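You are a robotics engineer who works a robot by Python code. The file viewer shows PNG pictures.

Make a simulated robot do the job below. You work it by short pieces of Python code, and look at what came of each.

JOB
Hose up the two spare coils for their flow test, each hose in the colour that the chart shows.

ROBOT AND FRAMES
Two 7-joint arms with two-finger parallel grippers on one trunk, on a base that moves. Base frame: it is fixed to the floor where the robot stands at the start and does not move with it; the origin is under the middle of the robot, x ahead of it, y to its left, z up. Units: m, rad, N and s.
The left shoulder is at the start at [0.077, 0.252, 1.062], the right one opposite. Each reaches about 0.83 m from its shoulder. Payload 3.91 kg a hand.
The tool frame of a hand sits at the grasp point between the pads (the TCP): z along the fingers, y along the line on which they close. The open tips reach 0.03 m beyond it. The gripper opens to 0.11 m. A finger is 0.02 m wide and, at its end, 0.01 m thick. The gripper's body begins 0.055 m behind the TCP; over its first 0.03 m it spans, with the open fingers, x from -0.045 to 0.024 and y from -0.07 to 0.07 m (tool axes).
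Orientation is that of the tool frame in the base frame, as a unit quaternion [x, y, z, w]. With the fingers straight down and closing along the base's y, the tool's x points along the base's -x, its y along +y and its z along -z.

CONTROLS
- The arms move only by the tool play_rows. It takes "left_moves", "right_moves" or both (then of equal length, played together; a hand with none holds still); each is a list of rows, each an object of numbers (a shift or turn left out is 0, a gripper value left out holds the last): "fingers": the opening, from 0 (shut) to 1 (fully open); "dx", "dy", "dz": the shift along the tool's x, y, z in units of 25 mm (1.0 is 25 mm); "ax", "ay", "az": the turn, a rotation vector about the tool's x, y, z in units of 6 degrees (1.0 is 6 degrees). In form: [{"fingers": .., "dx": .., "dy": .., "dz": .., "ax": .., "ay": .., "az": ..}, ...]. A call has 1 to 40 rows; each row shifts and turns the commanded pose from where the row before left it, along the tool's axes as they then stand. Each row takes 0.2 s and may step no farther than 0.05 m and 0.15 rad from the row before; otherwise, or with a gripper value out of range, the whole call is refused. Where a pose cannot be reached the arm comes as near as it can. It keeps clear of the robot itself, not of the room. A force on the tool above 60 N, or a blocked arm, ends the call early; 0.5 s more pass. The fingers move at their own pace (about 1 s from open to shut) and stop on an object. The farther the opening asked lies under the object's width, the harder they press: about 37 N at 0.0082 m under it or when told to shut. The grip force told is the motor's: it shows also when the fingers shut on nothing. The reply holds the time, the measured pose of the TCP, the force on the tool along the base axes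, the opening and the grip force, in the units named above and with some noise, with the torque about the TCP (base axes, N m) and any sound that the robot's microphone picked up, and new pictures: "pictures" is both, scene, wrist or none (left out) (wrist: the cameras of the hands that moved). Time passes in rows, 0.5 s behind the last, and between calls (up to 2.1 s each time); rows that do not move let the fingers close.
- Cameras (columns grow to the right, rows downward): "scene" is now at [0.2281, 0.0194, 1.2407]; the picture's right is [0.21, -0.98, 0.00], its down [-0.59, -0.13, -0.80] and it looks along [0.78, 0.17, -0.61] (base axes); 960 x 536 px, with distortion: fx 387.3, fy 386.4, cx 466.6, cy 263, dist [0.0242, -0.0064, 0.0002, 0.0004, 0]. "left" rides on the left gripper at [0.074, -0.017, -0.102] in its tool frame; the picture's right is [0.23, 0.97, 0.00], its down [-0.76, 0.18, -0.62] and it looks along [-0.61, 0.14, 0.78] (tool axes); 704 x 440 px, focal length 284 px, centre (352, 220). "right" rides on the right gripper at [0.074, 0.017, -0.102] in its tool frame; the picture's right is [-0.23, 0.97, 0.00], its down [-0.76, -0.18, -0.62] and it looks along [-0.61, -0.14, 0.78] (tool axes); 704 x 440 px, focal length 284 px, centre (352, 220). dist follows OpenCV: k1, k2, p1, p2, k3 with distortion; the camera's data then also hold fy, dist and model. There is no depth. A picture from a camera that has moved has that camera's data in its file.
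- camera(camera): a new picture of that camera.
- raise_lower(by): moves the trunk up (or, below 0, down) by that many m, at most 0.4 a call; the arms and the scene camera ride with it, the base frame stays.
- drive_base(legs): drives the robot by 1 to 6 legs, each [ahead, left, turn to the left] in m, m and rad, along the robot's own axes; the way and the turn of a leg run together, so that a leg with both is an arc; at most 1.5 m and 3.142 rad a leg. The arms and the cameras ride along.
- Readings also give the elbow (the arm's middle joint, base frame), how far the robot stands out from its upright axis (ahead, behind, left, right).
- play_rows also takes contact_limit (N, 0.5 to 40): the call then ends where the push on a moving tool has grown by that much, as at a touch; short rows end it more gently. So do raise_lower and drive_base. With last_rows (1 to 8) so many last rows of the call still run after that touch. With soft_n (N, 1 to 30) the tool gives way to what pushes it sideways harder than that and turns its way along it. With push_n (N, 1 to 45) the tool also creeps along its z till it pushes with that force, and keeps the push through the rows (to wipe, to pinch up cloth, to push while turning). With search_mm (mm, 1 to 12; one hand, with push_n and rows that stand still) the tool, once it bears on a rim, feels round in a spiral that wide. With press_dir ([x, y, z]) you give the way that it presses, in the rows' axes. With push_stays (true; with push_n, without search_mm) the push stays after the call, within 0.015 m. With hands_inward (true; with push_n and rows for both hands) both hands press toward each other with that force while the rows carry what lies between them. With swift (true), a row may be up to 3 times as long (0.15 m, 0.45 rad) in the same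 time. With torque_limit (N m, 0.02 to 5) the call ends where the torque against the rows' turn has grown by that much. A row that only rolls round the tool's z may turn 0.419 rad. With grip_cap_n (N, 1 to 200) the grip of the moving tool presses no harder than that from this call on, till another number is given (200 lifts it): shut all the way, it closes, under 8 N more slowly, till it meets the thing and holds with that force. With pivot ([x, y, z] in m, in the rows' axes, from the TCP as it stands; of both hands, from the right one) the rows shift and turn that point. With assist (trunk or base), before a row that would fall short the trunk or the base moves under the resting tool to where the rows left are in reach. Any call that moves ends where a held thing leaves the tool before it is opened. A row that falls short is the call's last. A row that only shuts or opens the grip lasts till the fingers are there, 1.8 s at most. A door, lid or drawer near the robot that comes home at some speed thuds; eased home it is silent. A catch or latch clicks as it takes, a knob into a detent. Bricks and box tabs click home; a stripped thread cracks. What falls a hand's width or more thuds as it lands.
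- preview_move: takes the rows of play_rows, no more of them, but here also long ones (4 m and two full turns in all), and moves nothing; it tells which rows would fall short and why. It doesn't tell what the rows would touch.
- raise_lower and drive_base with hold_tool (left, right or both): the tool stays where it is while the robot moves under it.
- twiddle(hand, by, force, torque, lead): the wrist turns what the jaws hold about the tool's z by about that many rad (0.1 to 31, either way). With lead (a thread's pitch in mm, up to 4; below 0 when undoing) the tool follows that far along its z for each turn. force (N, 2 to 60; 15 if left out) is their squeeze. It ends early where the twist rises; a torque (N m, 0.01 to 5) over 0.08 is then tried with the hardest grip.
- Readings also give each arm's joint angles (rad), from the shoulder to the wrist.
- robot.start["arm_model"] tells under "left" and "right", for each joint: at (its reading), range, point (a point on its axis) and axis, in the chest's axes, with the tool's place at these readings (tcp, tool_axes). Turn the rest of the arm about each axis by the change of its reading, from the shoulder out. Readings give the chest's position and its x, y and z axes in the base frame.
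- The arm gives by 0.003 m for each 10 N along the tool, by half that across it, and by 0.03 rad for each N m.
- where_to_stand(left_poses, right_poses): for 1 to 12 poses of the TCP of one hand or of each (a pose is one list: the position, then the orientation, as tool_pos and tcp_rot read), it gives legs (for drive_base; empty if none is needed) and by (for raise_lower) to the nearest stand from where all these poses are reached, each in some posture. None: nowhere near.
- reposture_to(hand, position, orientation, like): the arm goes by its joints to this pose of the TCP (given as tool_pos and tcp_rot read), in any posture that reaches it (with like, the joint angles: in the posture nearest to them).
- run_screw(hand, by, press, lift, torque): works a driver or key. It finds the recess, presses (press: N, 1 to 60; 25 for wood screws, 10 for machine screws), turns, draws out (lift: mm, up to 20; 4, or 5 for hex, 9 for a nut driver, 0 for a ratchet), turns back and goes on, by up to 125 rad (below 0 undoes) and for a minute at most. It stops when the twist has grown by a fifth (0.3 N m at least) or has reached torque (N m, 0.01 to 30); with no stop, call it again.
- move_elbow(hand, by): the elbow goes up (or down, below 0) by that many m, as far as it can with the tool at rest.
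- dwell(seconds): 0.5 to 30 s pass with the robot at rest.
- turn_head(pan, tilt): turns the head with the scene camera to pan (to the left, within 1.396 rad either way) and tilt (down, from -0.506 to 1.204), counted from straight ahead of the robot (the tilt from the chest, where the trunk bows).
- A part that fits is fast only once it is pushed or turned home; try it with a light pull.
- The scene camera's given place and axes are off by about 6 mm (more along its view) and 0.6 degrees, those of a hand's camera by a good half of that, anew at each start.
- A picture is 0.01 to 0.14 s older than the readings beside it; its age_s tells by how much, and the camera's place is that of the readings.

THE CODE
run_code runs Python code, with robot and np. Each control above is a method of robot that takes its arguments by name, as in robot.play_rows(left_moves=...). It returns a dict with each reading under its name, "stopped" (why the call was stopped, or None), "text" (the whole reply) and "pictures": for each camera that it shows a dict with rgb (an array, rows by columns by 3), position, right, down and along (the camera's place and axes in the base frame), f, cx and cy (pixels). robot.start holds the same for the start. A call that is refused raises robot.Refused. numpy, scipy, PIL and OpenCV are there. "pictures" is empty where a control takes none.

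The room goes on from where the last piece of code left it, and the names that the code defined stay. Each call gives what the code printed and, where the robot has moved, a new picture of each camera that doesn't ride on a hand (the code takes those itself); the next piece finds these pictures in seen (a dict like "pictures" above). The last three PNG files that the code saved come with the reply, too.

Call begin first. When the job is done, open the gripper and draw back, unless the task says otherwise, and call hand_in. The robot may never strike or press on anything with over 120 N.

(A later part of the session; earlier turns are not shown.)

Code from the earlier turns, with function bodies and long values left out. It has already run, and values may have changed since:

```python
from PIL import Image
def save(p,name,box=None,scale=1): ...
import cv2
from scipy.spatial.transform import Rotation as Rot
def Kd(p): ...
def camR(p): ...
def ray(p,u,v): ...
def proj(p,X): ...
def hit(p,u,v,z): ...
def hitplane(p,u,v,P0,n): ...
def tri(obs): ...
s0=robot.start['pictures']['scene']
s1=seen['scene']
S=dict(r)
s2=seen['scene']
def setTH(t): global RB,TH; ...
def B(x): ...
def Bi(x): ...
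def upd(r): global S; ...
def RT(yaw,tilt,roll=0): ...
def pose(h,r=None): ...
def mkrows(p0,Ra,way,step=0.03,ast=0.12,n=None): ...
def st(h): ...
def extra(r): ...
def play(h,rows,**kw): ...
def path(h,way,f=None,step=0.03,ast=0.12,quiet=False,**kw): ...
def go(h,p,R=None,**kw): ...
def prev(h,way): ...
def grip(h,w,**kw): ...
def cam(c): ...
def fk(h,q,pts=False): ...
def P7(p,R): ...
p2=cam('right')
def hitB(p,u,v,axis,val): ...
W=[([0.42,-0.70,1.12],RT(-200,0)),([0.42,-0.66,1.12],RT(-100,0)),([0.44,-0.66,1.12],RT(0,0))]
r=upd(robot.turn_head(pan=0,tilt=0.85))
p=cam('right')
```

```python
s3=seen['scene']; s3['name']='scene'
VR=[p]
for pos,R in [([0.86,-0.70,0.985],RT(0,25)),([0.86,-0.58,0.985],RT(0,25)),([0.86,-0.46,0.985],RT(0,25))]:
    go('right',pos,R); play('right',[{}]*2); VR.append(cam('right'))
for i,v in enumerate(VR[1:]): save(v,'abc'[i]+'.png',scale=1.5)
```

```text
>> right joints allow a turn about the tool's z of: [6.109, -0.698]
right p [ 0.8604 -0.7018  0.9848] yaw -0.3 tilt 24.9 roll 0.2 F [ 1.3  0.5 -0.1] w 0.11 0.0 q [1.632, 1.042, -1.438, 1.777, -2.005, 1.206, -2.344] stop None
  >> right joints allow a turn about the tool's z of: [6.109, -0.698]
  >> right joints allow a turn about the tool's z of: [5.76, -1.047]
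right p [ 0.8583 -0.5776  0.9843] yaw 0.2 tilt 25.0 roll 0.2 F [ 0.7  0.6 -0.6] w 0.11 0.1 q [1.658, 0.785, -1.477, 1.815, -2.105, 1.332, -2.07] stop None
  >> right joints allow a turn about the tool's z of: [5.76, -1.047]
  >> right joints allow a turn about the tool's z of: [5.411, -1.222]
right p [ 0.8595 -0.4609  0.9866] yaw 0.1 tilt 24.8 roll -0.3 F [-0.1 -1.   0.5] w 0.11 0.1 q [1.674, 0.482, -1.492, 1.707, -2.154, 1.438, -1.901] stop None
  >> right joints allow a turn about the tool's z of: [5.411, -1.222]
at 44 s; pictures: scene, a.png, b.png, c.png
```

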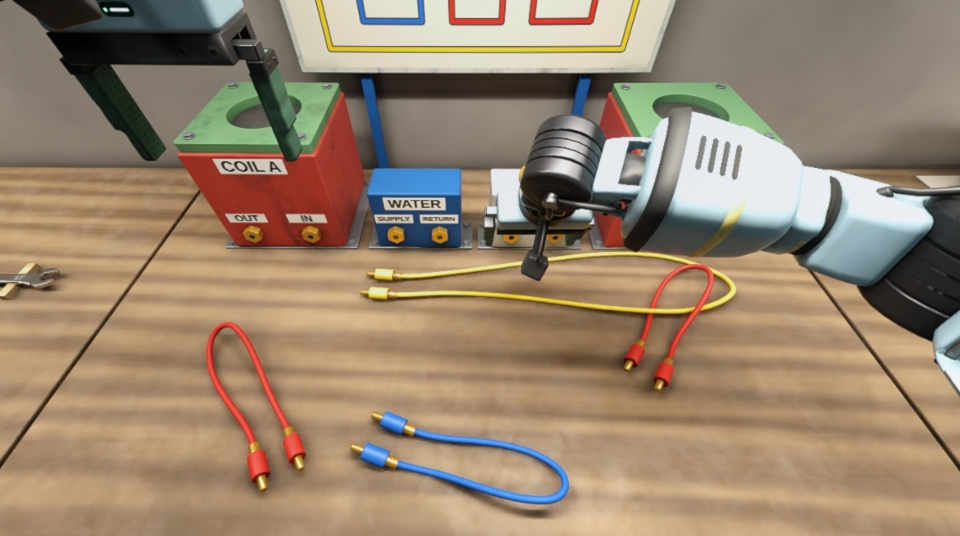

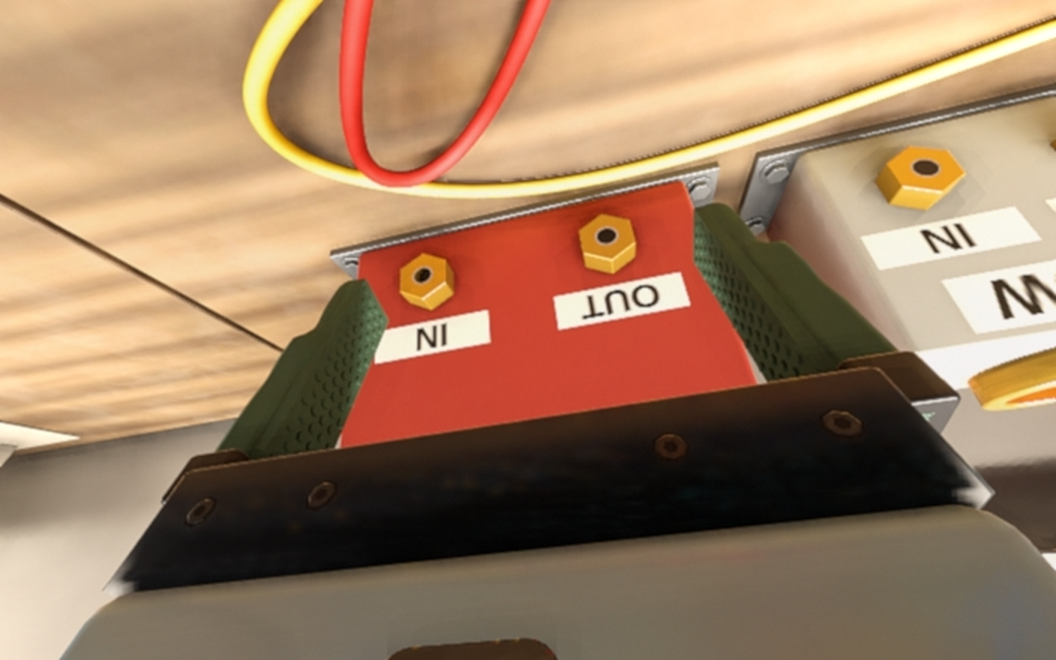

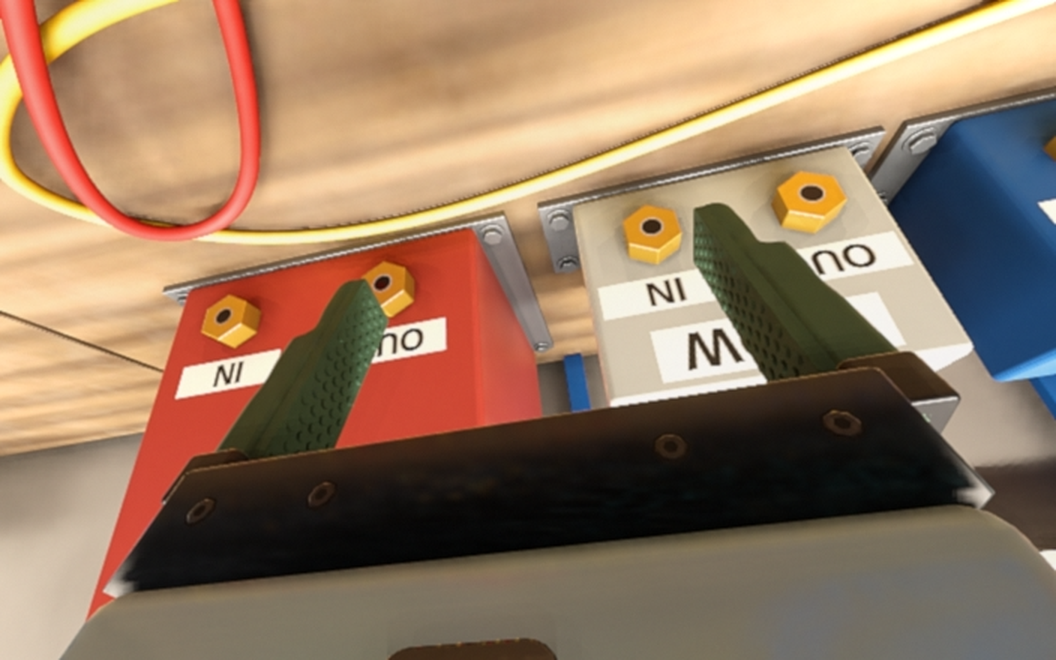

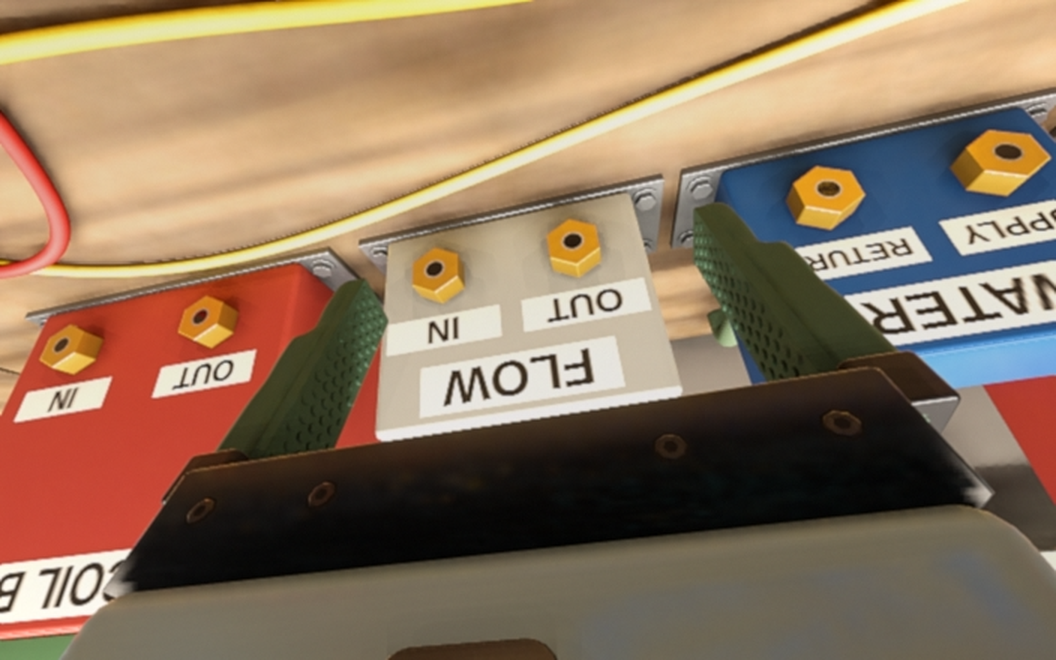

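```python
def extra(r):
    ls=[l for l in r['text'].split('\n') if not l.startswith(('left_','right_','time_s','trunk travel','robot x','stands out','chest','head pan','left joints allow','right joints allow'))]
    if ls: print('  >>',' | '.join(ls))
def look(h,pos,R):
    go(h,pos,R,quiet=True); play(h,[{}]*2); return cam(h)
for pos,R in [([0.84,-0.40,1.0],RT(20,25)),([0.80,-0.45,1.04],RT(-30,15)),([0.74,-0.55,1.0],RT(0,35)),([0.85,-0.62,1.0],RT(-30,20)),([0.85,-0.72,1.0],RT(20,20))]:
    VR.append(look('right',pos,R))
go('right',[0.70,-0.75,1.1],RT(0,10))
VL=[]
for pos,R in [([0.76,-0.15,1.1],RT(0,5)),([0.86,-0.28,0.99],RT(0,25)),([0.86,-0.15,0.99],RT(0,25)),([0.86,-0.03,0.99],RT(0,25)),([0.84,-0.10,1.0],RT(30,20)),([0.84,-0.02,1.0],RT(-20,20)),([0.74,-0.15,1.0],RT(0,35)),([0.83,-0.30,1.02],RT(-20,20))]:
    VL.append(look('left',pos,R)); 
st('left')
go('left',[0.68,0.05,1.12],RT(0,10))
def sheet(vs,name,nc=3,sc=0.66):
    ims=[Image.fromarray(np.array(v['rgb']).astype(np.uint8)) if isinstance(v,dict) else v for v in vs]
    w,h=int(ims[0].width*sc),int(ims[0].height*sc)
    out=Image.new('RGB',(w*nc,h*((len(ims)+nc-1)//nc)))
    for i,im in enumerate(ims): out.paste(im.resize((w,h),Image.LANCZOS),(w*(i%nc),h*(i//nc)))
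    out.save(name)
sheet(VR,'a.png');sheet(VL,'b.png')
```

```text
right p [ 0.7012 -0.7498  1.0995] yaw -0.1 tilt 9.8 roll -0.0 F [-0.3 -0.8 -0.1] w 0.11 0.0 q [1.857, 1.4, -1.325, 2.14, -1.562, 1.642, -2.4] stop None
left p [ 0.8313 -0.3023  1.0206] yaw -20.0 tilt 19.7 roll 0.1 F [-0.3 -0.3  0.3] w 0.1101 0.1 q [1.82, 0.436, -1.557, 1.726, -1.899, 1.372, -2.175] stop None
left p [0.6782 0.0519 1.118 ] yaw 0.3 tilt 10.2 roll -0.1 F [ 0.1 -0.1  0.2] w 0.1101 0.0 q [1.937, 1.484, -1.346, 2.168, -1.51, 1.674, -2.449] stop None
at 76 s; pictures: scene, a.png, b.png
```

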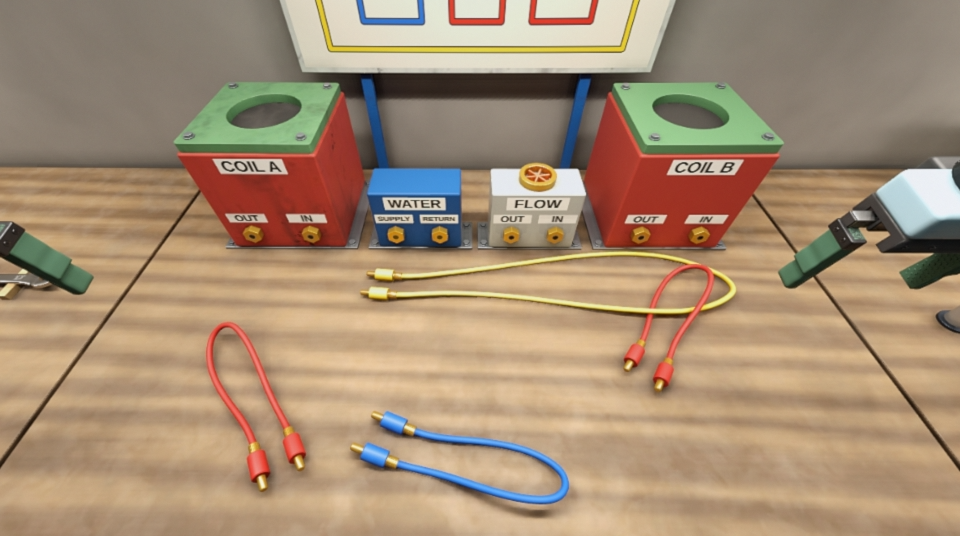

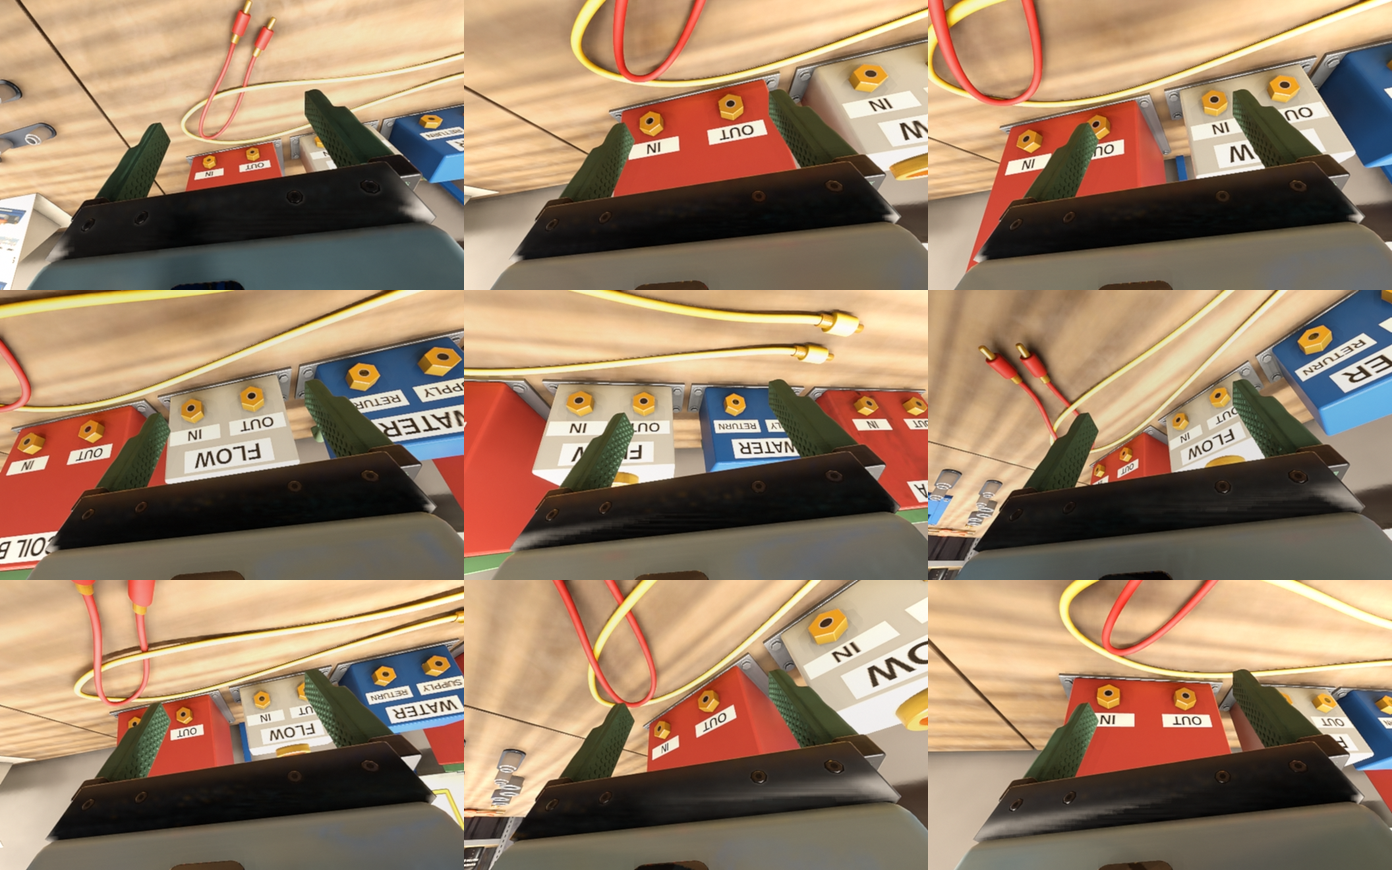

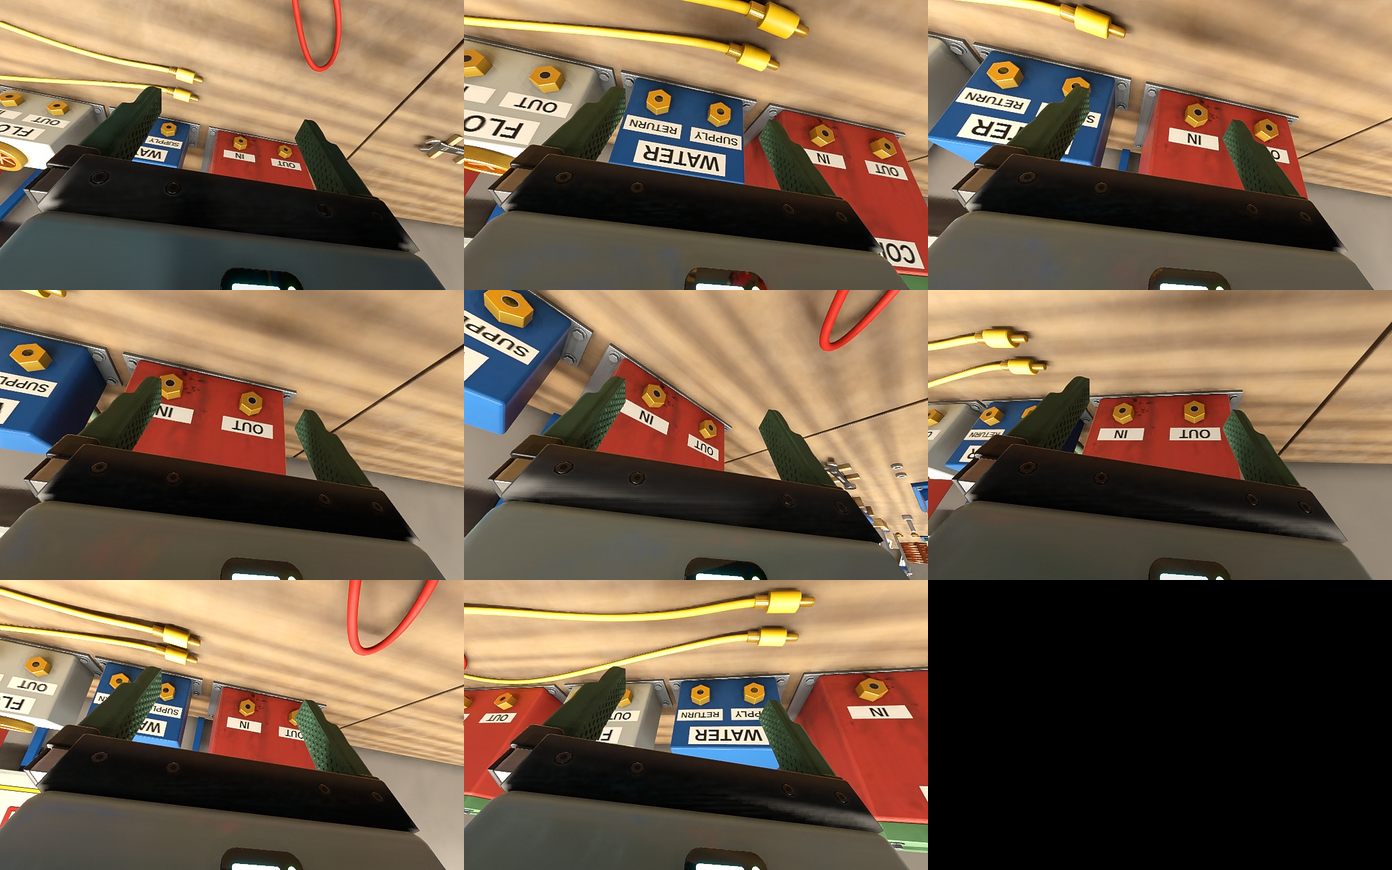

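```python
from scipy import ndimage as ndi
from scipy.optimize import least_squares
from PIL import ImageDraw
PORT={k:np.array([0.937,y,0.913]) for k,y in dict(ao=0.014,ai=-0.086,sup=-0.234,ret=-0.31,fo=-0.437,fi=-0.512,bo=-0.66,bi=-0.76).items()}
def findhole(p,X,sr=0.012):
    uv=proj(p,B(X)); dist=(B(X)-p['position'])@np.array(p['along'])
    if dist<0.03: return None
    s=p['f']/dist; H,W=p['rgb'].shape[:2]
    w=int(s*(sr+0.008))+3
    u,v=int(round(uv[0])),int(round(uv[1]))
    if u<6 or v<6 or u>W-6 or v>H-6: return None
    x0,y0=max(0,u-w),max(0,v-w)
    im=np.array(p['rgb'][y0:v+w+1,x0:u+w+1]).astype(float)
    Rr=im[...,0]; brass=(im[...,0]>130)&(im[...,1]>0.5*im[...,0])&(im[...,2]<0.62*im[...,0])
    lab,n=ndi.label(Rr<115)
    best=None
    for i in range(1,n+1):
        m=lab==i; a=m.sum()
        if a<0.12*np.pi*(0.004*s)**2 or a>2.5*np.pi*(0.0045*s)**2: continue
        if m[0].any() or m[-1].any() or m[:,0].any() or m[:,-1].any(): continue
        k=max(2,int(0.002*s))
        ring=ndi.binary_dilation(m,iterations=k+1)&~ndi.binary_dilation(m,iterations=k)
        fr=brass[ring].mean()
        if fr<0.75: continue
        md=ndi.binary_dilation(m,iterations=1); lo=np.percentile(Rr[m],50); hi=np.median(Rr[ring])
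        wt=np.clip((hi*0.85-Rr)/(hi*0.85-lo),0,1)*md
        cy,cx=ndi.center_of_mass(wt)
        d=np.hypot(cx+x0-uv[0],cy+y0-uv[1])
        if d<sr*s and (best is None or d<best[0]): best=(d,cx+x0,cy+y0,a/s**2)
    return None if best is None else best[1:]
s4=seen['scene']; s4['name']='scene'
for s_ in (s0,s1,s2): s_['name']='scene'
OBS=[]
for p in VR+VL+[s0,s1,s2,s4]:
    n=[]
    for k,X in PORT.items():
        f=findhole(p,X)
        if f: OBS.append((p,k,f[0],f[1])); n.append(k)
    print(p['name'],n)
for k in PORT:
    for nm in('left','right'):
        o=[(p,u,v) for p,kk,u,v in OBS if kk==k and p['name']==nm]
        if len(o)>1: X,e=tri(o); print(k,nm,Bi(X),e)
```

```text
right ['ret', 'bo', 'bi']
right ['fi', 'bo']
right ['fo', 'fi', 'bo']
right ['sup', 'ret', 'fo', 'fi']
right ['ao', 'ai']
right ['bo', 'bi']
right ['sup', 'ret', 'fi']
right ['fi', 'bo', 'bi']
right ['bo']
left ['ao', 'ai', 'sup', 'fo', 'fi']
left ['ao']
left ['ao']
left []
left []
left ['ret']
left []
left ['sup', 'ret', 'bo']
scene ['ao', 'sup', 'ret', 'fo', 'fi', 'bo', 'bi']
scene ['sup', 'ret', 'fo', 'fi', 'bo']
scene ['ao', 'ai', 'sup', 'ret', 'fo', 'fi', 'bo']
scene ['ao', 'ai', 'sup', 'ret', 'fo', 'fi', 'bo', 'bi']
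ao left [0.9318 0.0068 0.9052] [0.0005, 0.001, 0.0009]
sup left [ 0.9329 -0.2414  0.9044] [0.0003, 0.0003]
sup right [ 0.9325 -0.24    0.9059] [0.0003, 0.0003]
ret left [ 0.9316 -0.3179  0.9064] [0.0002, 0.0002]
ret right [ 0.9328 -0.3165  0.906 ] [0.001, 0.0008, 0.0003]
fo right [ 0.9299 -0.4433  0.9082] [0.0003, 0.0003]
fi right [ 0.9303 -0.5192  0.907 ] [0.0005, 0.0009, 0.0005, 0.0008, 0.0008]
bo right [ 0.93   -0.667   0.9073] [0.002, 0.0008, 0.0008, 0.0011, 0.0007, 0.0008]
bi right [ 0.9278 -0.7643  0.9095] [0.0013, 0.0009, 0.0005]
at 76 s; pictures: none, as the robot has not moved
```

```python
for k in PORT: PORT[k]=PORT[k]+np.array([-0.006,-0.0065,-0.0065])
OBS=[];cr=[]
for p in VR+VL+[s0,s1,s2,s4]:
    n=[]
    for k,X in PORT.items():
        f=findhole(p,X,0.012 if p['name']!='scene' else 0.02)
        if f:
            OBS.append((p,k,f[0],f[1])); n.append(k)
            im=Image.fromarray(np.array(p['rgb']).astype(np.uint8)).crop((int(f[0])-15,int(f[1])-15,int(f[0])+15,int(f[1])+15)).resize((120,120),Image.BICUBIC)
            d=ImageDraw.Draw(im); cx,cy=(f[0]-int(f[0])+15.5)*4,(f[1]-int(f[1])+15.5)*4; d.ellipse((cx-2,cy-2,cx+2,cy+2),fill=(0,255,255)); d.text((0,0),str(len(OBS)-1)); cr.append(im)
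    print(p['name'],n)
sheet(cr,'a.png',12,1)
```

```text
right ['ret', 'bo', 'bi']
right ['fi', 'bo', 'bi']
right ['fo', 'fi', 'bo', 'bi']
right ['sup', 'ret', 'fo', 'fi', 'bo', 'bi']
right ['ao', 'ai', 'ret', 'fo', 'fi']
right ['ret', 'fo', 'fi', 'bo', 'bi']
right ['sup', 'ret', 'fi', 'bo']
right ['fi', 'bo', 'bi']
right ['bo', 'bi']
left ['ao', 'ai', 'sup', 'fo', 'fi']
left ['ao', 'ai', 'sup', 'ret', 'fo']
left ['ao', 'ai', 'ret']
left ['ao', 'ai', 'sup']
left ['ao', 'ai', 'sup']
left ['ao', 'ai', 'ret']
left ['ai', 'sup', 'ret', 'fo']
left ['ai', 'sup', 'ret', 'bo']
scene ['ao', 'sup', 'ret', 'fo', 'fi', 'bo', 'bi']
scene ['sup', 'ret', 'fo', 'fi', 'bo']
scene ['ao', 'ai', 'sup', 'ret', 'fo', 'fi', 'bo']
scene ['ao', 'ai', 'sup', 'ret', 'fo', 'fi', 'bo', 'bi']
at 76 s; pictures: a.png
```

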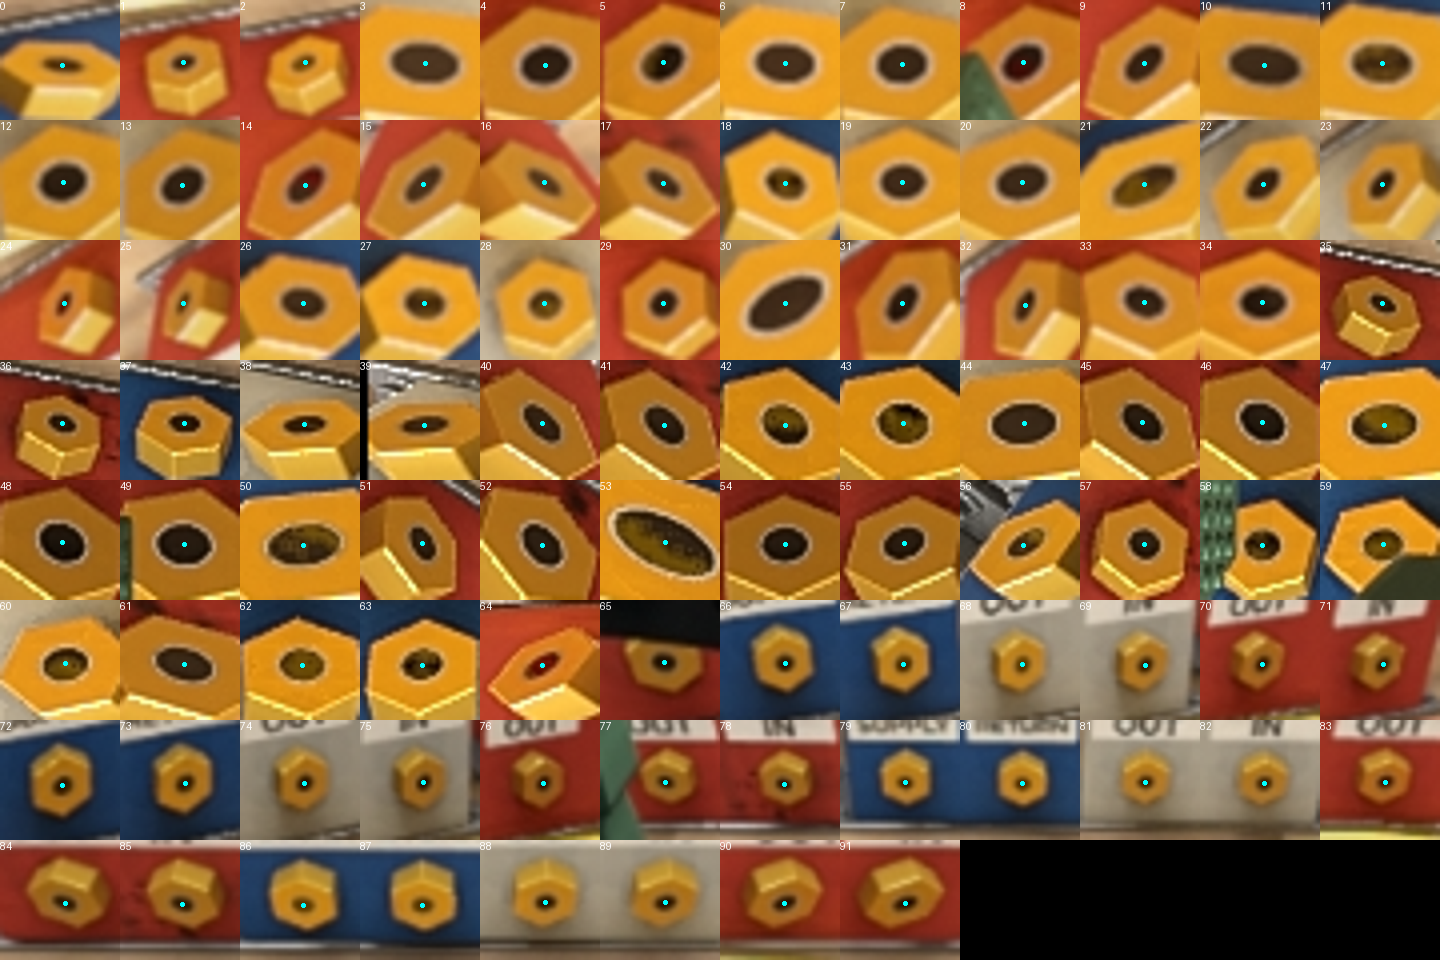

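```python
CAL={k:np.zeros(6) for k in('left','right','scene')}
def corr(p,c=None):
    if p.get('corrected'): return p
    c=CAL[p['name']] if c is None else c
    R=camR(p); q=dict(p)
    q['position']=np.array(p['position'])+R@c[:3]
    R2=R@Rot.from_rotvec(c[3:]).as_matrix()
    q['right'],q['down'],q['along']=R2.T
    q['corrected']=True
    return q
keys=list(PORT); cams=['left','right','scene']
def resid(x,show=False):
    P=x[:24].reshape(8,3); C=x[24:].reshape(3,6); out=[]
    for p,k,u,v in OBS:
        q=corr(p,C[cams.index(p['name'])]); e=proj(q,B(P[keys.index(k)]))-[u,v]
        w=1/0.4 if not any(p is s for s in(s0,s1,s2)) else 1/1.5
        out+=list(e*w)
        if show: print(p['name'][0],k,e.round(1),end='; ')
    for i,sg in enumerate([0.003,0.003,0.006]):
        out+=list(C[i,:3]/sg)+list(C[i,3:]/(sg*1.8))
    return np.array(out)
x0=np.concatenate([np.array([PORT[k] for k in keys]).ravel(),np.zeros(18)])
sol=least_squares(resid,x0,loss='soft_l1',x_scale=0.001)
resid(sol.x,True); print()
for i,k in enumerate(keys): PORT[k]=sol.x[3*i:3*i+3]; print(k,PORT[k])
for i,k in enumerate(cams): CAL[k]=sol.x[24+6*i:30+6*i]; print(k,CAL[k])
cov=np.linalg.inv(sol.jac.T@sol.jac); print(np.sqrt(np.diag(cov)))
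```

```text
r ret [-0.1 -0.5]; r bo [-0.6 -0.7]; r bi [-1.1 -0.4]; r fi [ 0.6 -0.1]; r bo [0.2 0.2]; r bi [0.2 0.2]; r fo [-0.2 -1.7]; r fi [-0.4 -1.4]; r bo [-0.2 -1. ]; r bi [ 0.1 -0.9]; r sup [-0.1 -0.1]; r ret [-0.4 -0.2]; r fo [-0.4 -0.3]; r fi [-0.4 -0.3]; r bo [-0.5 -0.2]; r bi [-0.5  0. ]; r ao [0.1 0.2]; r ai [-0.2  0.4]; r ret [0.1 0.6]; r fo [0.  0.5]; r fi [0.2 0.6]; r ret [2.8 0.3]; r fo [ 2.1 -0. ]; r fi [2. 0.]; r bo [1.6 0.2]; r bi [1.6 0. ]; r sup [-0.1 -0. ]; r ret [ 0. -0.]; r fi [0.3 0.2]; r bo [0.4 0.2]; r fi [-0.4  0.6]; r bo [-0.   0.5]; r bi [0.2 0.3]; r bo [0.1 0. ]; r bi [-0.1  0. ]; l ao [-0.5  0.1]; l ai [-0.6  0.1]; l sup [-0.7  0. ]; l fo [-0.4 -0.1]; l fi [0.1 0. ]; l ao [-0.3  0.4]; l ai [-0.6  0.6]; l sup [-0.4  0.7]; l ret [-0.1  1. ]; l fo [0.2 1. ]; l ao [ 0.3 -0.7]; l ai [-0.1 -0.6]; l ret [-0.6 -0.8]; l ao [-0.2 -0.5]; l ai [-0.2 -0.4]; l sup [-0.4 -0.7]; l ao [0.4 0.1]; l ai [0.5 0.3]; l sup [0.5 0.6]; l ao [0.2 0.3]; l ai [0.1 0.3]; l ret [ 1.  -0.2]; l ai [ 0.1 -0.1]; l sup [-0.2  0.1]; l ret [-0.1  0.1]; l fo [-0.2  0. ]; l ai [ 0.7 -0.7]; l sup [ 0.7 -0.5]; l ret [ 0.7 -0.5]; l bo [0.5 0. ]; s ao [ 0.2 -0.2]; s sup [ 0.1 -0.3]; s ret [-0.  -0.2]; s fo [-0.1  0.1]; s fi [-0.1  0.2]; s bo [-0.1  0.3]; s bi [-0.2  0.3]; s sup [ 0.6 -0.4]; s ret [ 0.3 -0.4]; s fo [ 0.4 -0.3]; s fi [ 0.3 -0.3]; s bo [ 0.3 -0.3]; s ao [-0.1  0.2]; s ai [-0.1  0. ]; s sup [-0.1  0. ]; s ret [-0.2  0.1]; s fo [-0.2  0.2]; s fi [-0.3  0.2]; s bo [-0.   0.1]; s ao [-0.1  0. ]; s ai [ 0.  -0.1]; s sup [ 0.1 -0. ]; s ret [0. 0.]; s fo [-0.1  0.1]; s fi [-0.  0.]; s bo [0.1 0. ]; s bi [-0.  0.]; 
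ao [0.9336 0.0025 0.9057]
ai [ 0.9332 -0.0975  0.9058]
sup [ 0.9321 -0.2445  0.9062]
ret [ 0.932  -0.3202  0.906 ]
fo [ 0.9314 -0.4441  0.9058]
fi [ 0.9316 -0.5203  0.9053]
bo [ 0.931  -0.6679  0.9053]
bi [ 0.9305 -0.7681  0.9054]
left [-0.0017  0.0011  0.002   0.0023 -0.0045  0.0016]
right [ 0.0005 -0.0013  0.0025 -0.0016 -0.004   0.0019]
scene [ 0.0073  0.0035  0.009  -0.0039  0.0017  0.0003]
[0.0004 0.0005 0.0008 0.0004 0.0005 0.0007 0.0004 0.0004 0.0007 0.0004 0.0004 0.0007 0.0004 0.0004 0.0007 0.0005 0.0004 0.0007 0.0004 0.0004 0.0008
 0.0005 0.0005 0.0008 0.0005 0.0009 0.0004 0.0019 0.001  0.001  0.0005 0.0007 0.0004 0.0015 0.001  0.0009 0.002  0.0022 0.0009 0.0031 0.0025 0.0011]
at 76 s; pictures: none, as the robot has not moved
```

```python
PW={k:B(v) for k,v in PORT.items()}
setTH(0.590)
PORT={k:Bi(v) for k,v in PW.items()}
for k in PORT: print(k,PORT[k])
def gridcrop(p,box,name=None,sc=4,step=10):
    im=Image.fromarray(np.array(p['rgb']).astype(np.uint8)).crop(box); im=im.resize((int(im.width*sc),int(im.height*sc)),Image.BICUBIC)
    d=ImageDraw.Draw(im)
    for u in range((box[0]//step+1)*step,box[2],step):
        x=(u-box[0]+0.5)*sc; d.line((x,0,x,6),fill=(0,255,255)); 
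        if u%(2*step)==0: d.text((x-8,7),str(u),fill=(0,255,255))
    for v in range((box[1]//step+1)*step,box[3],step):
        y=(v-box[1]+0.5)*sc; d.line((0,y,6,y),fill=(0,255,255)); 
        if v%(2*step)==0: d.text((8,y-5),str(v),fill=(0,255,255))
    if name: im.save(name)
    return im
# orthographic top view on a plane z
def ortho(p,z,xr,yr,res=0.0005,grid=0.01,name=None):
    p=corr(p)
    xs=np.arange(xr[1],xr[0],-res); ys=np.arange(yr[1],yr[0],-res)
    X,Y=np.meshgrid(xs,ys,indexing='ij'); P=np.stack([X,Y,np.full_like(X,z)],-1).reshape(-1,3)@RB.T
    c=(P-p['position'])@camR(p); K,d=Kd(p); zz=np.maximum(c[:,2],1e-3); a=c[:,0]/zz; b=c[:,1]/zz; r2=a*a+b*b
    k=1+d[0]*r2+d[1]*r2*r2; a2=a*k+2*d[2]*a*b+d[3]*(r2+2*a*a); b2=b*k+d[2]*(r2+2*b*b)+2*d[3]*a*b
    u=(K[0,0]*a2+K[0,2]); v=(K[1,1]*b2+K[1,2]); u[(r2>3)]=-10
    im=cv2.remap(np.array(p['rgb']).astype(np.uint8),u.reshape(X.shape).astype(np.float32),v.reshape(X.shape).astype(np.float32),cv2.INTER_CUBIC)
    im=Image.fromarray(im); d=ImageDraw.Draw(im,'RGBA')
    for x in np.arange(np.ceil(xr[0]/grid)*grid,xr[1],grid):
        r=(xr[1]-x)/res; d.line((0,r,im.width,r),fill=(0,255,255,70)); d.text((0,r),'%.2f'%x,fill=(0,0,0))
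    for y in np.arange(np.ceil(yr[0]/grid)*grid,yr[1],grid):
        r=(yr[1]-y)/res; d.line((r,0,r,im.height),fill=(0,255,255,70)); d.text((r,0),'%.2f'%y,fill=(0,0,0))
    if name: im.save(name)
    return im
ims=[ortho(v,0.882,(0.79,0.89),(-0.28,-0.16),0.00025) for v in (VL[0],VL[1],VL[7],VR[4],VL[6],s4)]
sheet(ims,'a.png',3,1)
```

```text
ao [0.9336 0.0062 0.9057]
ai [ 0.9336 -0.0938  0.9058]
sup [ 0.9331 -0.2407  0.9062]
ret [ 0.9333 -0.3165  0.906 ]
fo [ 0.9331 -0.4404  0.9058]
fi [ 0.9337 -0.5165  0.9053]
bo [ 0.9337 -0.6641  0.9053]
bi [ 0.9336 -0.7644  0.9054]
at 76 s; pictures: a.png
```

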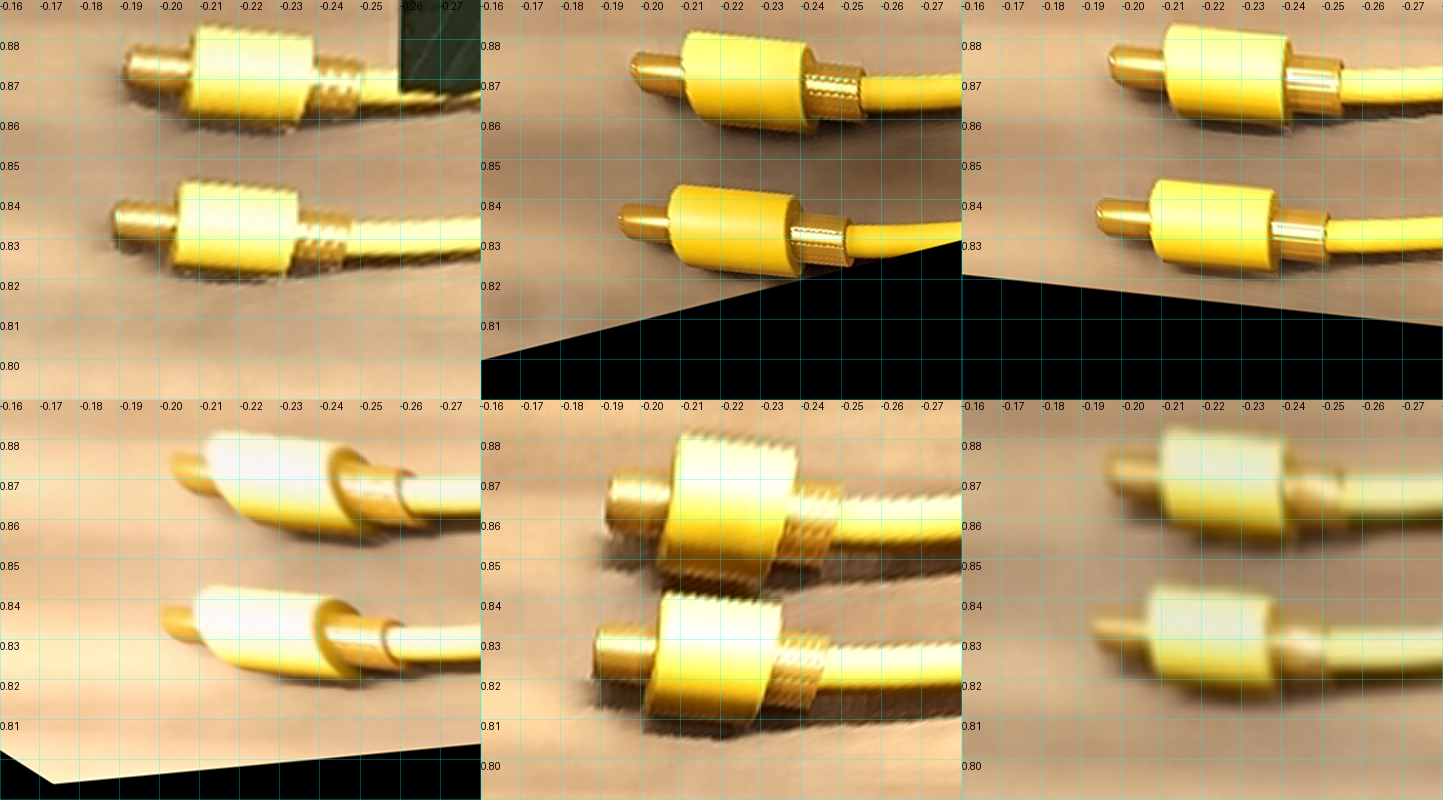

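```python
from scipy.optimize import minimize
DIM=dict(rs=0.0095,ls=0.028,rn=0.004,ln=0.016,rf=0.0058,lf=0.014)
def axis(yaw,pit): 
    y,p=np.radians([yaw,pit]); return np.array([np.cos(y)*np.cos(p),np.sin(y)*np.cos(p),np.sin(p)])
def fproj(p,P):
    c=(P@RB.T-p['position'])@p['_R']; K,d=p['_K']; a=c[:,0]/c[:,2]; b=c[:,1]/c[:,2]; r2=a*a+b*b
    k=1+d[0]*r2+d[1]*r2*r2
    return np.stack([K[0,0]*(a*k+2*d[2]*a*b+d[3]*(r2+2*a*a))+K[0,2],K[1,1]*(b*k+d[2]*(r2+2*b*b)+2*d[3]*a*b)+K[1,2]],1)
def prep(p):
    q=dict(corr(p)); q['_R']=camR(q); q['_K']=Kd(q)
    lab=cv2.cvtColor(np.array(p['rgb']).astype(np.uint8),cv2.COLOR_RGB2LAB).astype(np.float32); lab[...,0]*=0.4
    q['_lab']=[cv2.GaussianBlur(lab,(0,0),s) for s in (2.0,0.7)]
    return q
def contour(p,c,a,D=DIM):
    # returns 3d points and 3d outward directions of visible outlines
    o=Bi(p['position']); w=o-c; along=w@a; wp=w-along*a; dist=np.linalg.norm(wp); e1=wp/dist; e2=np.cross(a,e1)
    P=[];N=[]; h=D['ls']/2
    def sides(r,s0,s1,n):
        ca=r/dist; sa=np.sqrt(1-ca*ca)
        for sg in(1,-1):
            nn=ca*e1+sg*sa*e2
            for s in np.linspace(s0,s1,n): P.append(c+a*s+r*nn); N.append(nn)
    sides(D['rs'],-h+0.002,h-0.002,14)
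    k=abs(along)/dist
    hid=min(0.012,(D['rs']-D['rn'])*k+0.002)
    sides(D['rn'],h+(hid if along<0 else 0.002),h+D['ln']-0.003,5)
    hid=min(0.011,(D['rs']-D['rf'])*k+0.002)
    sides(D['rf'],-h-(hid if along>0 else 0.002),-h-D['lf']+0.001,4)
    for sg in(1,-1):
        vis=along*sg>h
        for t in np.linspace(-1.3,1.3,9):
            nn=(-1 if vis else 1)*np.cos(t)*e1+np.sin(t)*e2
            if vis and abs(t)<0.8: nn=np.cos(t)*e1+np.sin(t)*e2
            P.append(c+sg*a*h+D['rs']*nn); N.append(sg*a)
    P.append(c+a*(h+D['ln']));N.append(a);P.append(c+a*(h+D['ln']));N.append(a)
    return np.array(P),np.array(N)
def samp(im,uv): return cv2.remap(im,uv[:,0:1].astype(np.float32),uv[:,1:2].astype(np.float32),cv2.INTER_LINEAR,borderMode=cv2.BORDER_REPLICATE)[:,0]
def score(ps,c,a,lev,D=DIM):
    s=0
    for p in ps:
        P,N=contour(p,c,a,D); uv=fproj(p,P); n=fproj(p,P+N*0.0005)-uv; n/=np.linalg.norm(n,axis=1)[:,None]+1e-9
        k=[2.5,1.0][lev]; g=np.linalg.norm(samp(p['_lab'][lev],uv+k*n)-samp(p['_lab'][lev],uv-k*n),axis=1)
        s+=np.mean(np.sqrt(g+4))
    return s/len(ps)
def drawplug(p,c,a,D=DIM,sz=360):
    P,N=contour(p,c,a,D); uv=fproj(p,P); m=fproj(p,c[None])[0]; hw=int(np.abs(uv-m).max()*1.35)+4
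    box=(int(m[0])-hw,int(m[1])-hw,int(m[0])+hw,int(m[1])+hw); sc=sz/(2*hw)
    im=Image.fromarray(np.array(p['rgb']).astype(np.uint8)).crop(box).resize((sz,sz),Image.BICUBIC); d=ImageDraw.Draw(im)
    for u,v in uv:
        x,y=(u-box[0]+0.5)*sc,(v-box[1]+0.5)*sc; d.ellipse((x-1.2,y-1.2,x+1.2,y+1.2),fill=(0,255,255))
    return im
def fitplug(views,c,yaw,pit=0,free=(0,1,2,3,4),name='fit.png',tries=12,spread=1.0):
    ps=[prep(p) for p in views]; x0=np.array([*c,yaw,pit],float); sc=np.array([.001,.001,.001,2,2]); free=list(free)
    def un(z): x=x0.copy(); x[free]+=z*sc[free]; return x
    rng=np.random.default_rng(0); res=[]
    for t in range(tries):
        z=rng.normal(size=len(free))*2.5*spread*(t>0)
        for lev in(0,1):
            f=lambda z:-score(ps,un(z)[:3],axis(*un(z)[3:]),lev)
            o=minimize(f,z,method='Nelder-Mead',options=dict(initial_simplex=np.vstack([z,z+np.eye(len(free))*[1.5,0.5][lev]]),xatol=0.05,fatol=1e-3)); z=o.x
        res.append((o.fun,un(z)))
    res.sort(key=lambda t:t[0]); x=res[0][1]
    print('plug c',x[:3],'yaw %.1f pitch %.1f'%tuple(x[3:]),'score',[round(-float(r[0]),2) for r in res[:4]])
    if name: sheet([drawplug(p,x[:3],axis(*x[3:])) for p in ps],name,min(4,len(ps)),1)
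    return x
vs=[VL[0],VL[1],VL[7],VR[4],VL[6],VL[5],s4]
y2=fitplug(vs,[0.834,-0.219,0.877],84,name='a.png',tries=4)
ps=[prep(p) for p in vs]
def f(z):
    x=y2+z[:5]*np.array([.001,.001,.001,2,2]); D={k:v+z[5+i]*0.0005 for i,(k,v) in enumerate(DIM.items())}
    return -score(ps,x[:3],axis(*x[3:]),1,D)
o=minimize(f,np.zeros(11),method='Powell'); print(y2+o.x[:5]*np.array([.001,.001,.001,2,2]),{k:round(v+o.x[5+i]*0.0005,4) for i,(k,v) in enumerate(DIM.items())},o.fun)
```

```text
plug c [ 0.8379 -0.2204  0.8718] yaw 86.5 pitch 3.8 score [5.06, 5.06, 5.06, 5.06]
[ 0.8379 -0.2205  0.8718 86.5419  3.3861] {'rs': np.float64(0.0094), 'ls': np.float64(0.0293), 'rn': np.float64(0.0039), 'ln': np.float64(0.016), 'rf': np.float64(0.006), 'lf': np.float64(0.0108)} -5.1455564
at 76 s; pictures: a.png
```

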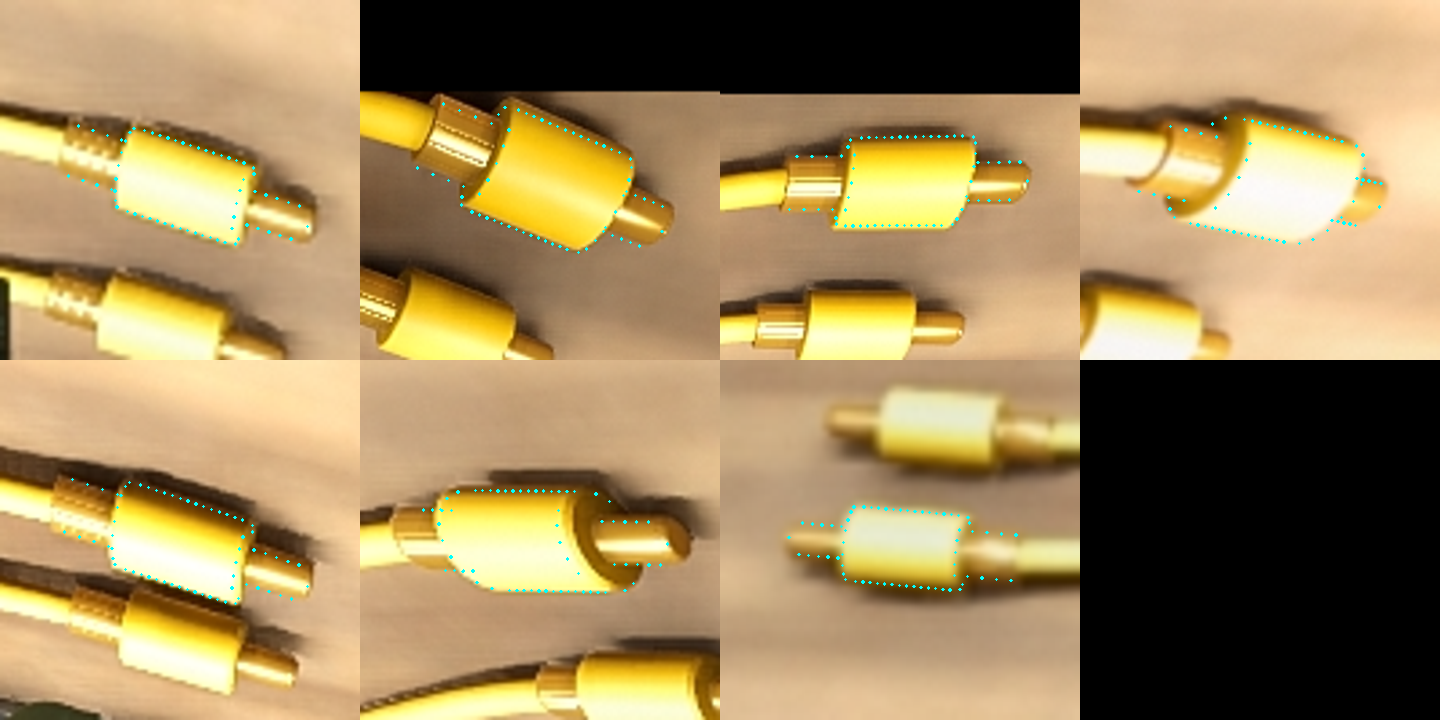

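```python
DIM.update(ls=0.030,rs=0.0095,rn=0.004,ln=0.016,rf=0.006,lf=0.013)
ZP=0.872
def guess(p,tip,back,z=None):
    q=corr(p); a=hitB(q,*tip,2,z or ZP); b=hitB(q,*back,2,z or ZP)
    d=a-b; yaw=np.degrees(np.arctan2(d[1],d[0])); return a-axis(yaw,0)*0.031,yaw
G={}
for k,(t,b) in dict(rR=((659,391),(669,358)),rL=((626,371),(642,341)),b1=((350,449),(397,464)),b2=((371,414),(414,433)),r1=((264,491),(252,444)),r2=((301,470),(286,427))).items():
    c,yaw=guess(s4,t,b); G[k]=fitplug([s4]+([VR[0],VR[5]] if k in('rR','rL') else []),c,yaw,free=(0,1,3) if k not in('rR','rL') else (0,1,2,3,4),name=k+'.png',tries=4)
sheet([Image.open(k+'.png') for k in('rR','rL')],'a.png',1,1)
ortho(s4,ZP,(0.47,1.0),(-0.95,0.2),0.001,0.05,'b.png');
```

```text
plug c [ 0.6986 -0.6358  0.8748] yaw 144.0 pitch 8.9 score [4.96, 4.96, 4.96, 4.96]
plug c [ 0.7276 -0.6048  0.8743] yaw 141.5 pitch 4.3 score [4.97, 4.96, 4.96, 4.96]
plug c [ 0.5938 -0.2538  0.872 ] yaw 71.1 pitch 0.0 score [5.46, 5.46, 5.46, 5.46]
plug c [ 0.632  -0.2717  0.872 ] yaw 68.6 pitch 0.0 score [5.47, 5.47, 5.47, 5.47]
plug c [ 0.5825 -0.1166  0.872 ] yaw -147.5 pitch 0.0 score [5.28, 5.28, 5.28, 5.28]
plug c [ 0.6021 -0.153   0.872 ] yaw -145.3 pitch 0.0 score [5.23, 5.23, 5.23, 5.23]
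at 76 s; pictures: r2.png, a.png, b.png
```

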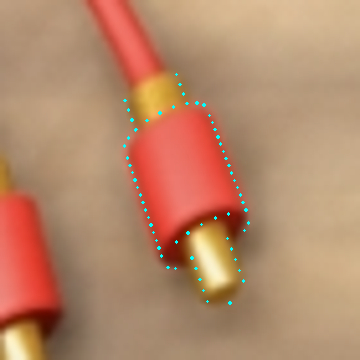

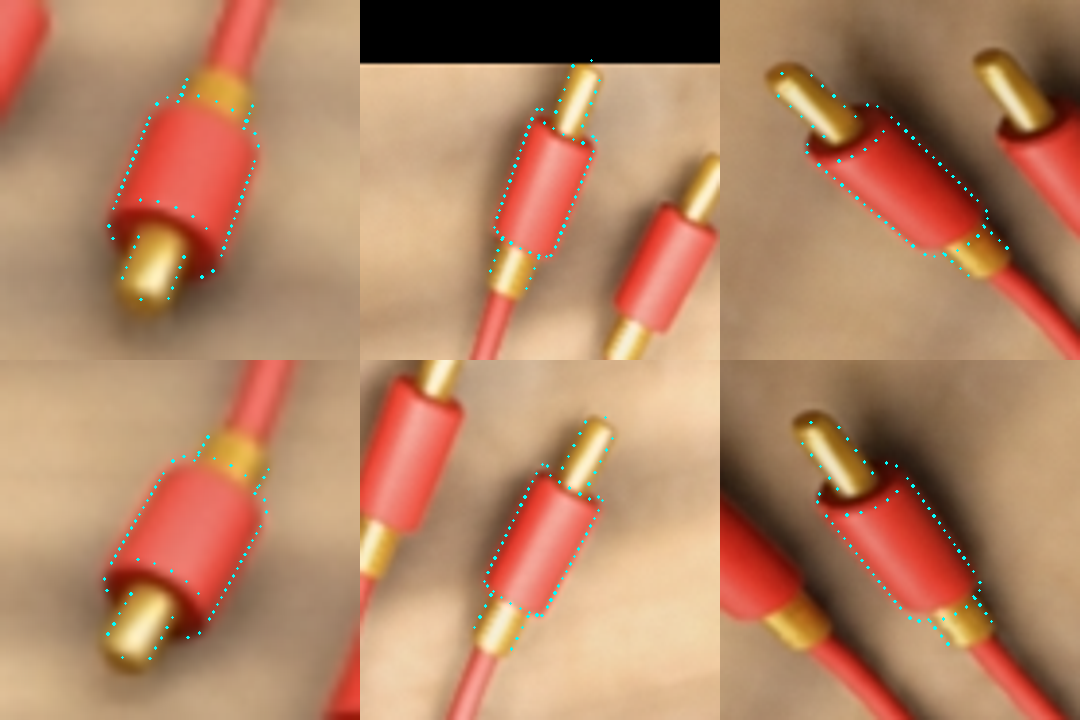

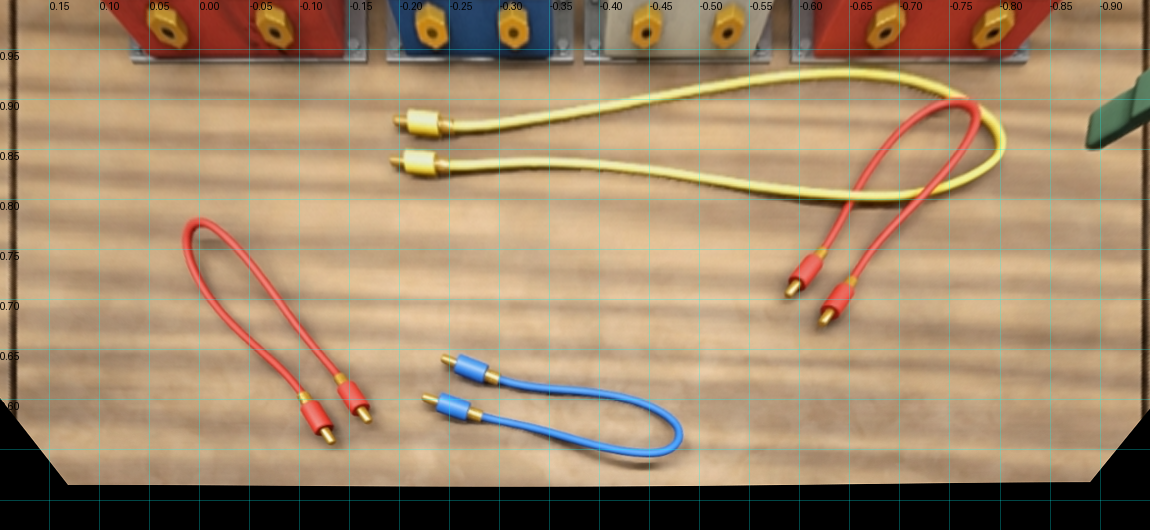

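```python
TILT=20
def tcpfor(c,R,d=0.024): return np.array(c)-R[:,2]*d
c=G['rR'][:3]; R=RT(-216,TILT)
W=[([0.70,-0.72,1.08],RT(-108,5)),(tcpfor(c,R)+[0,0,0.07],R)]
prev('right',W)
path('right',W,f=0.05); play('right',[{}]*2)
v1=cam('right'); save(v1,'a.png',scale=1.5)
```

```text
every row is in reach
right p [ 0.7062 -0.6417  0.9673] yaw 143.9 tilt 20.0 roll 0.4 F [ 0.4 -0.5 -0.5] w 0.0496 0.1 q [1.679, 1.061, -1.545, 1.885, -1.353, 1.517, 1.436] stop None
at 84 s; pictures: scene, a.png
```

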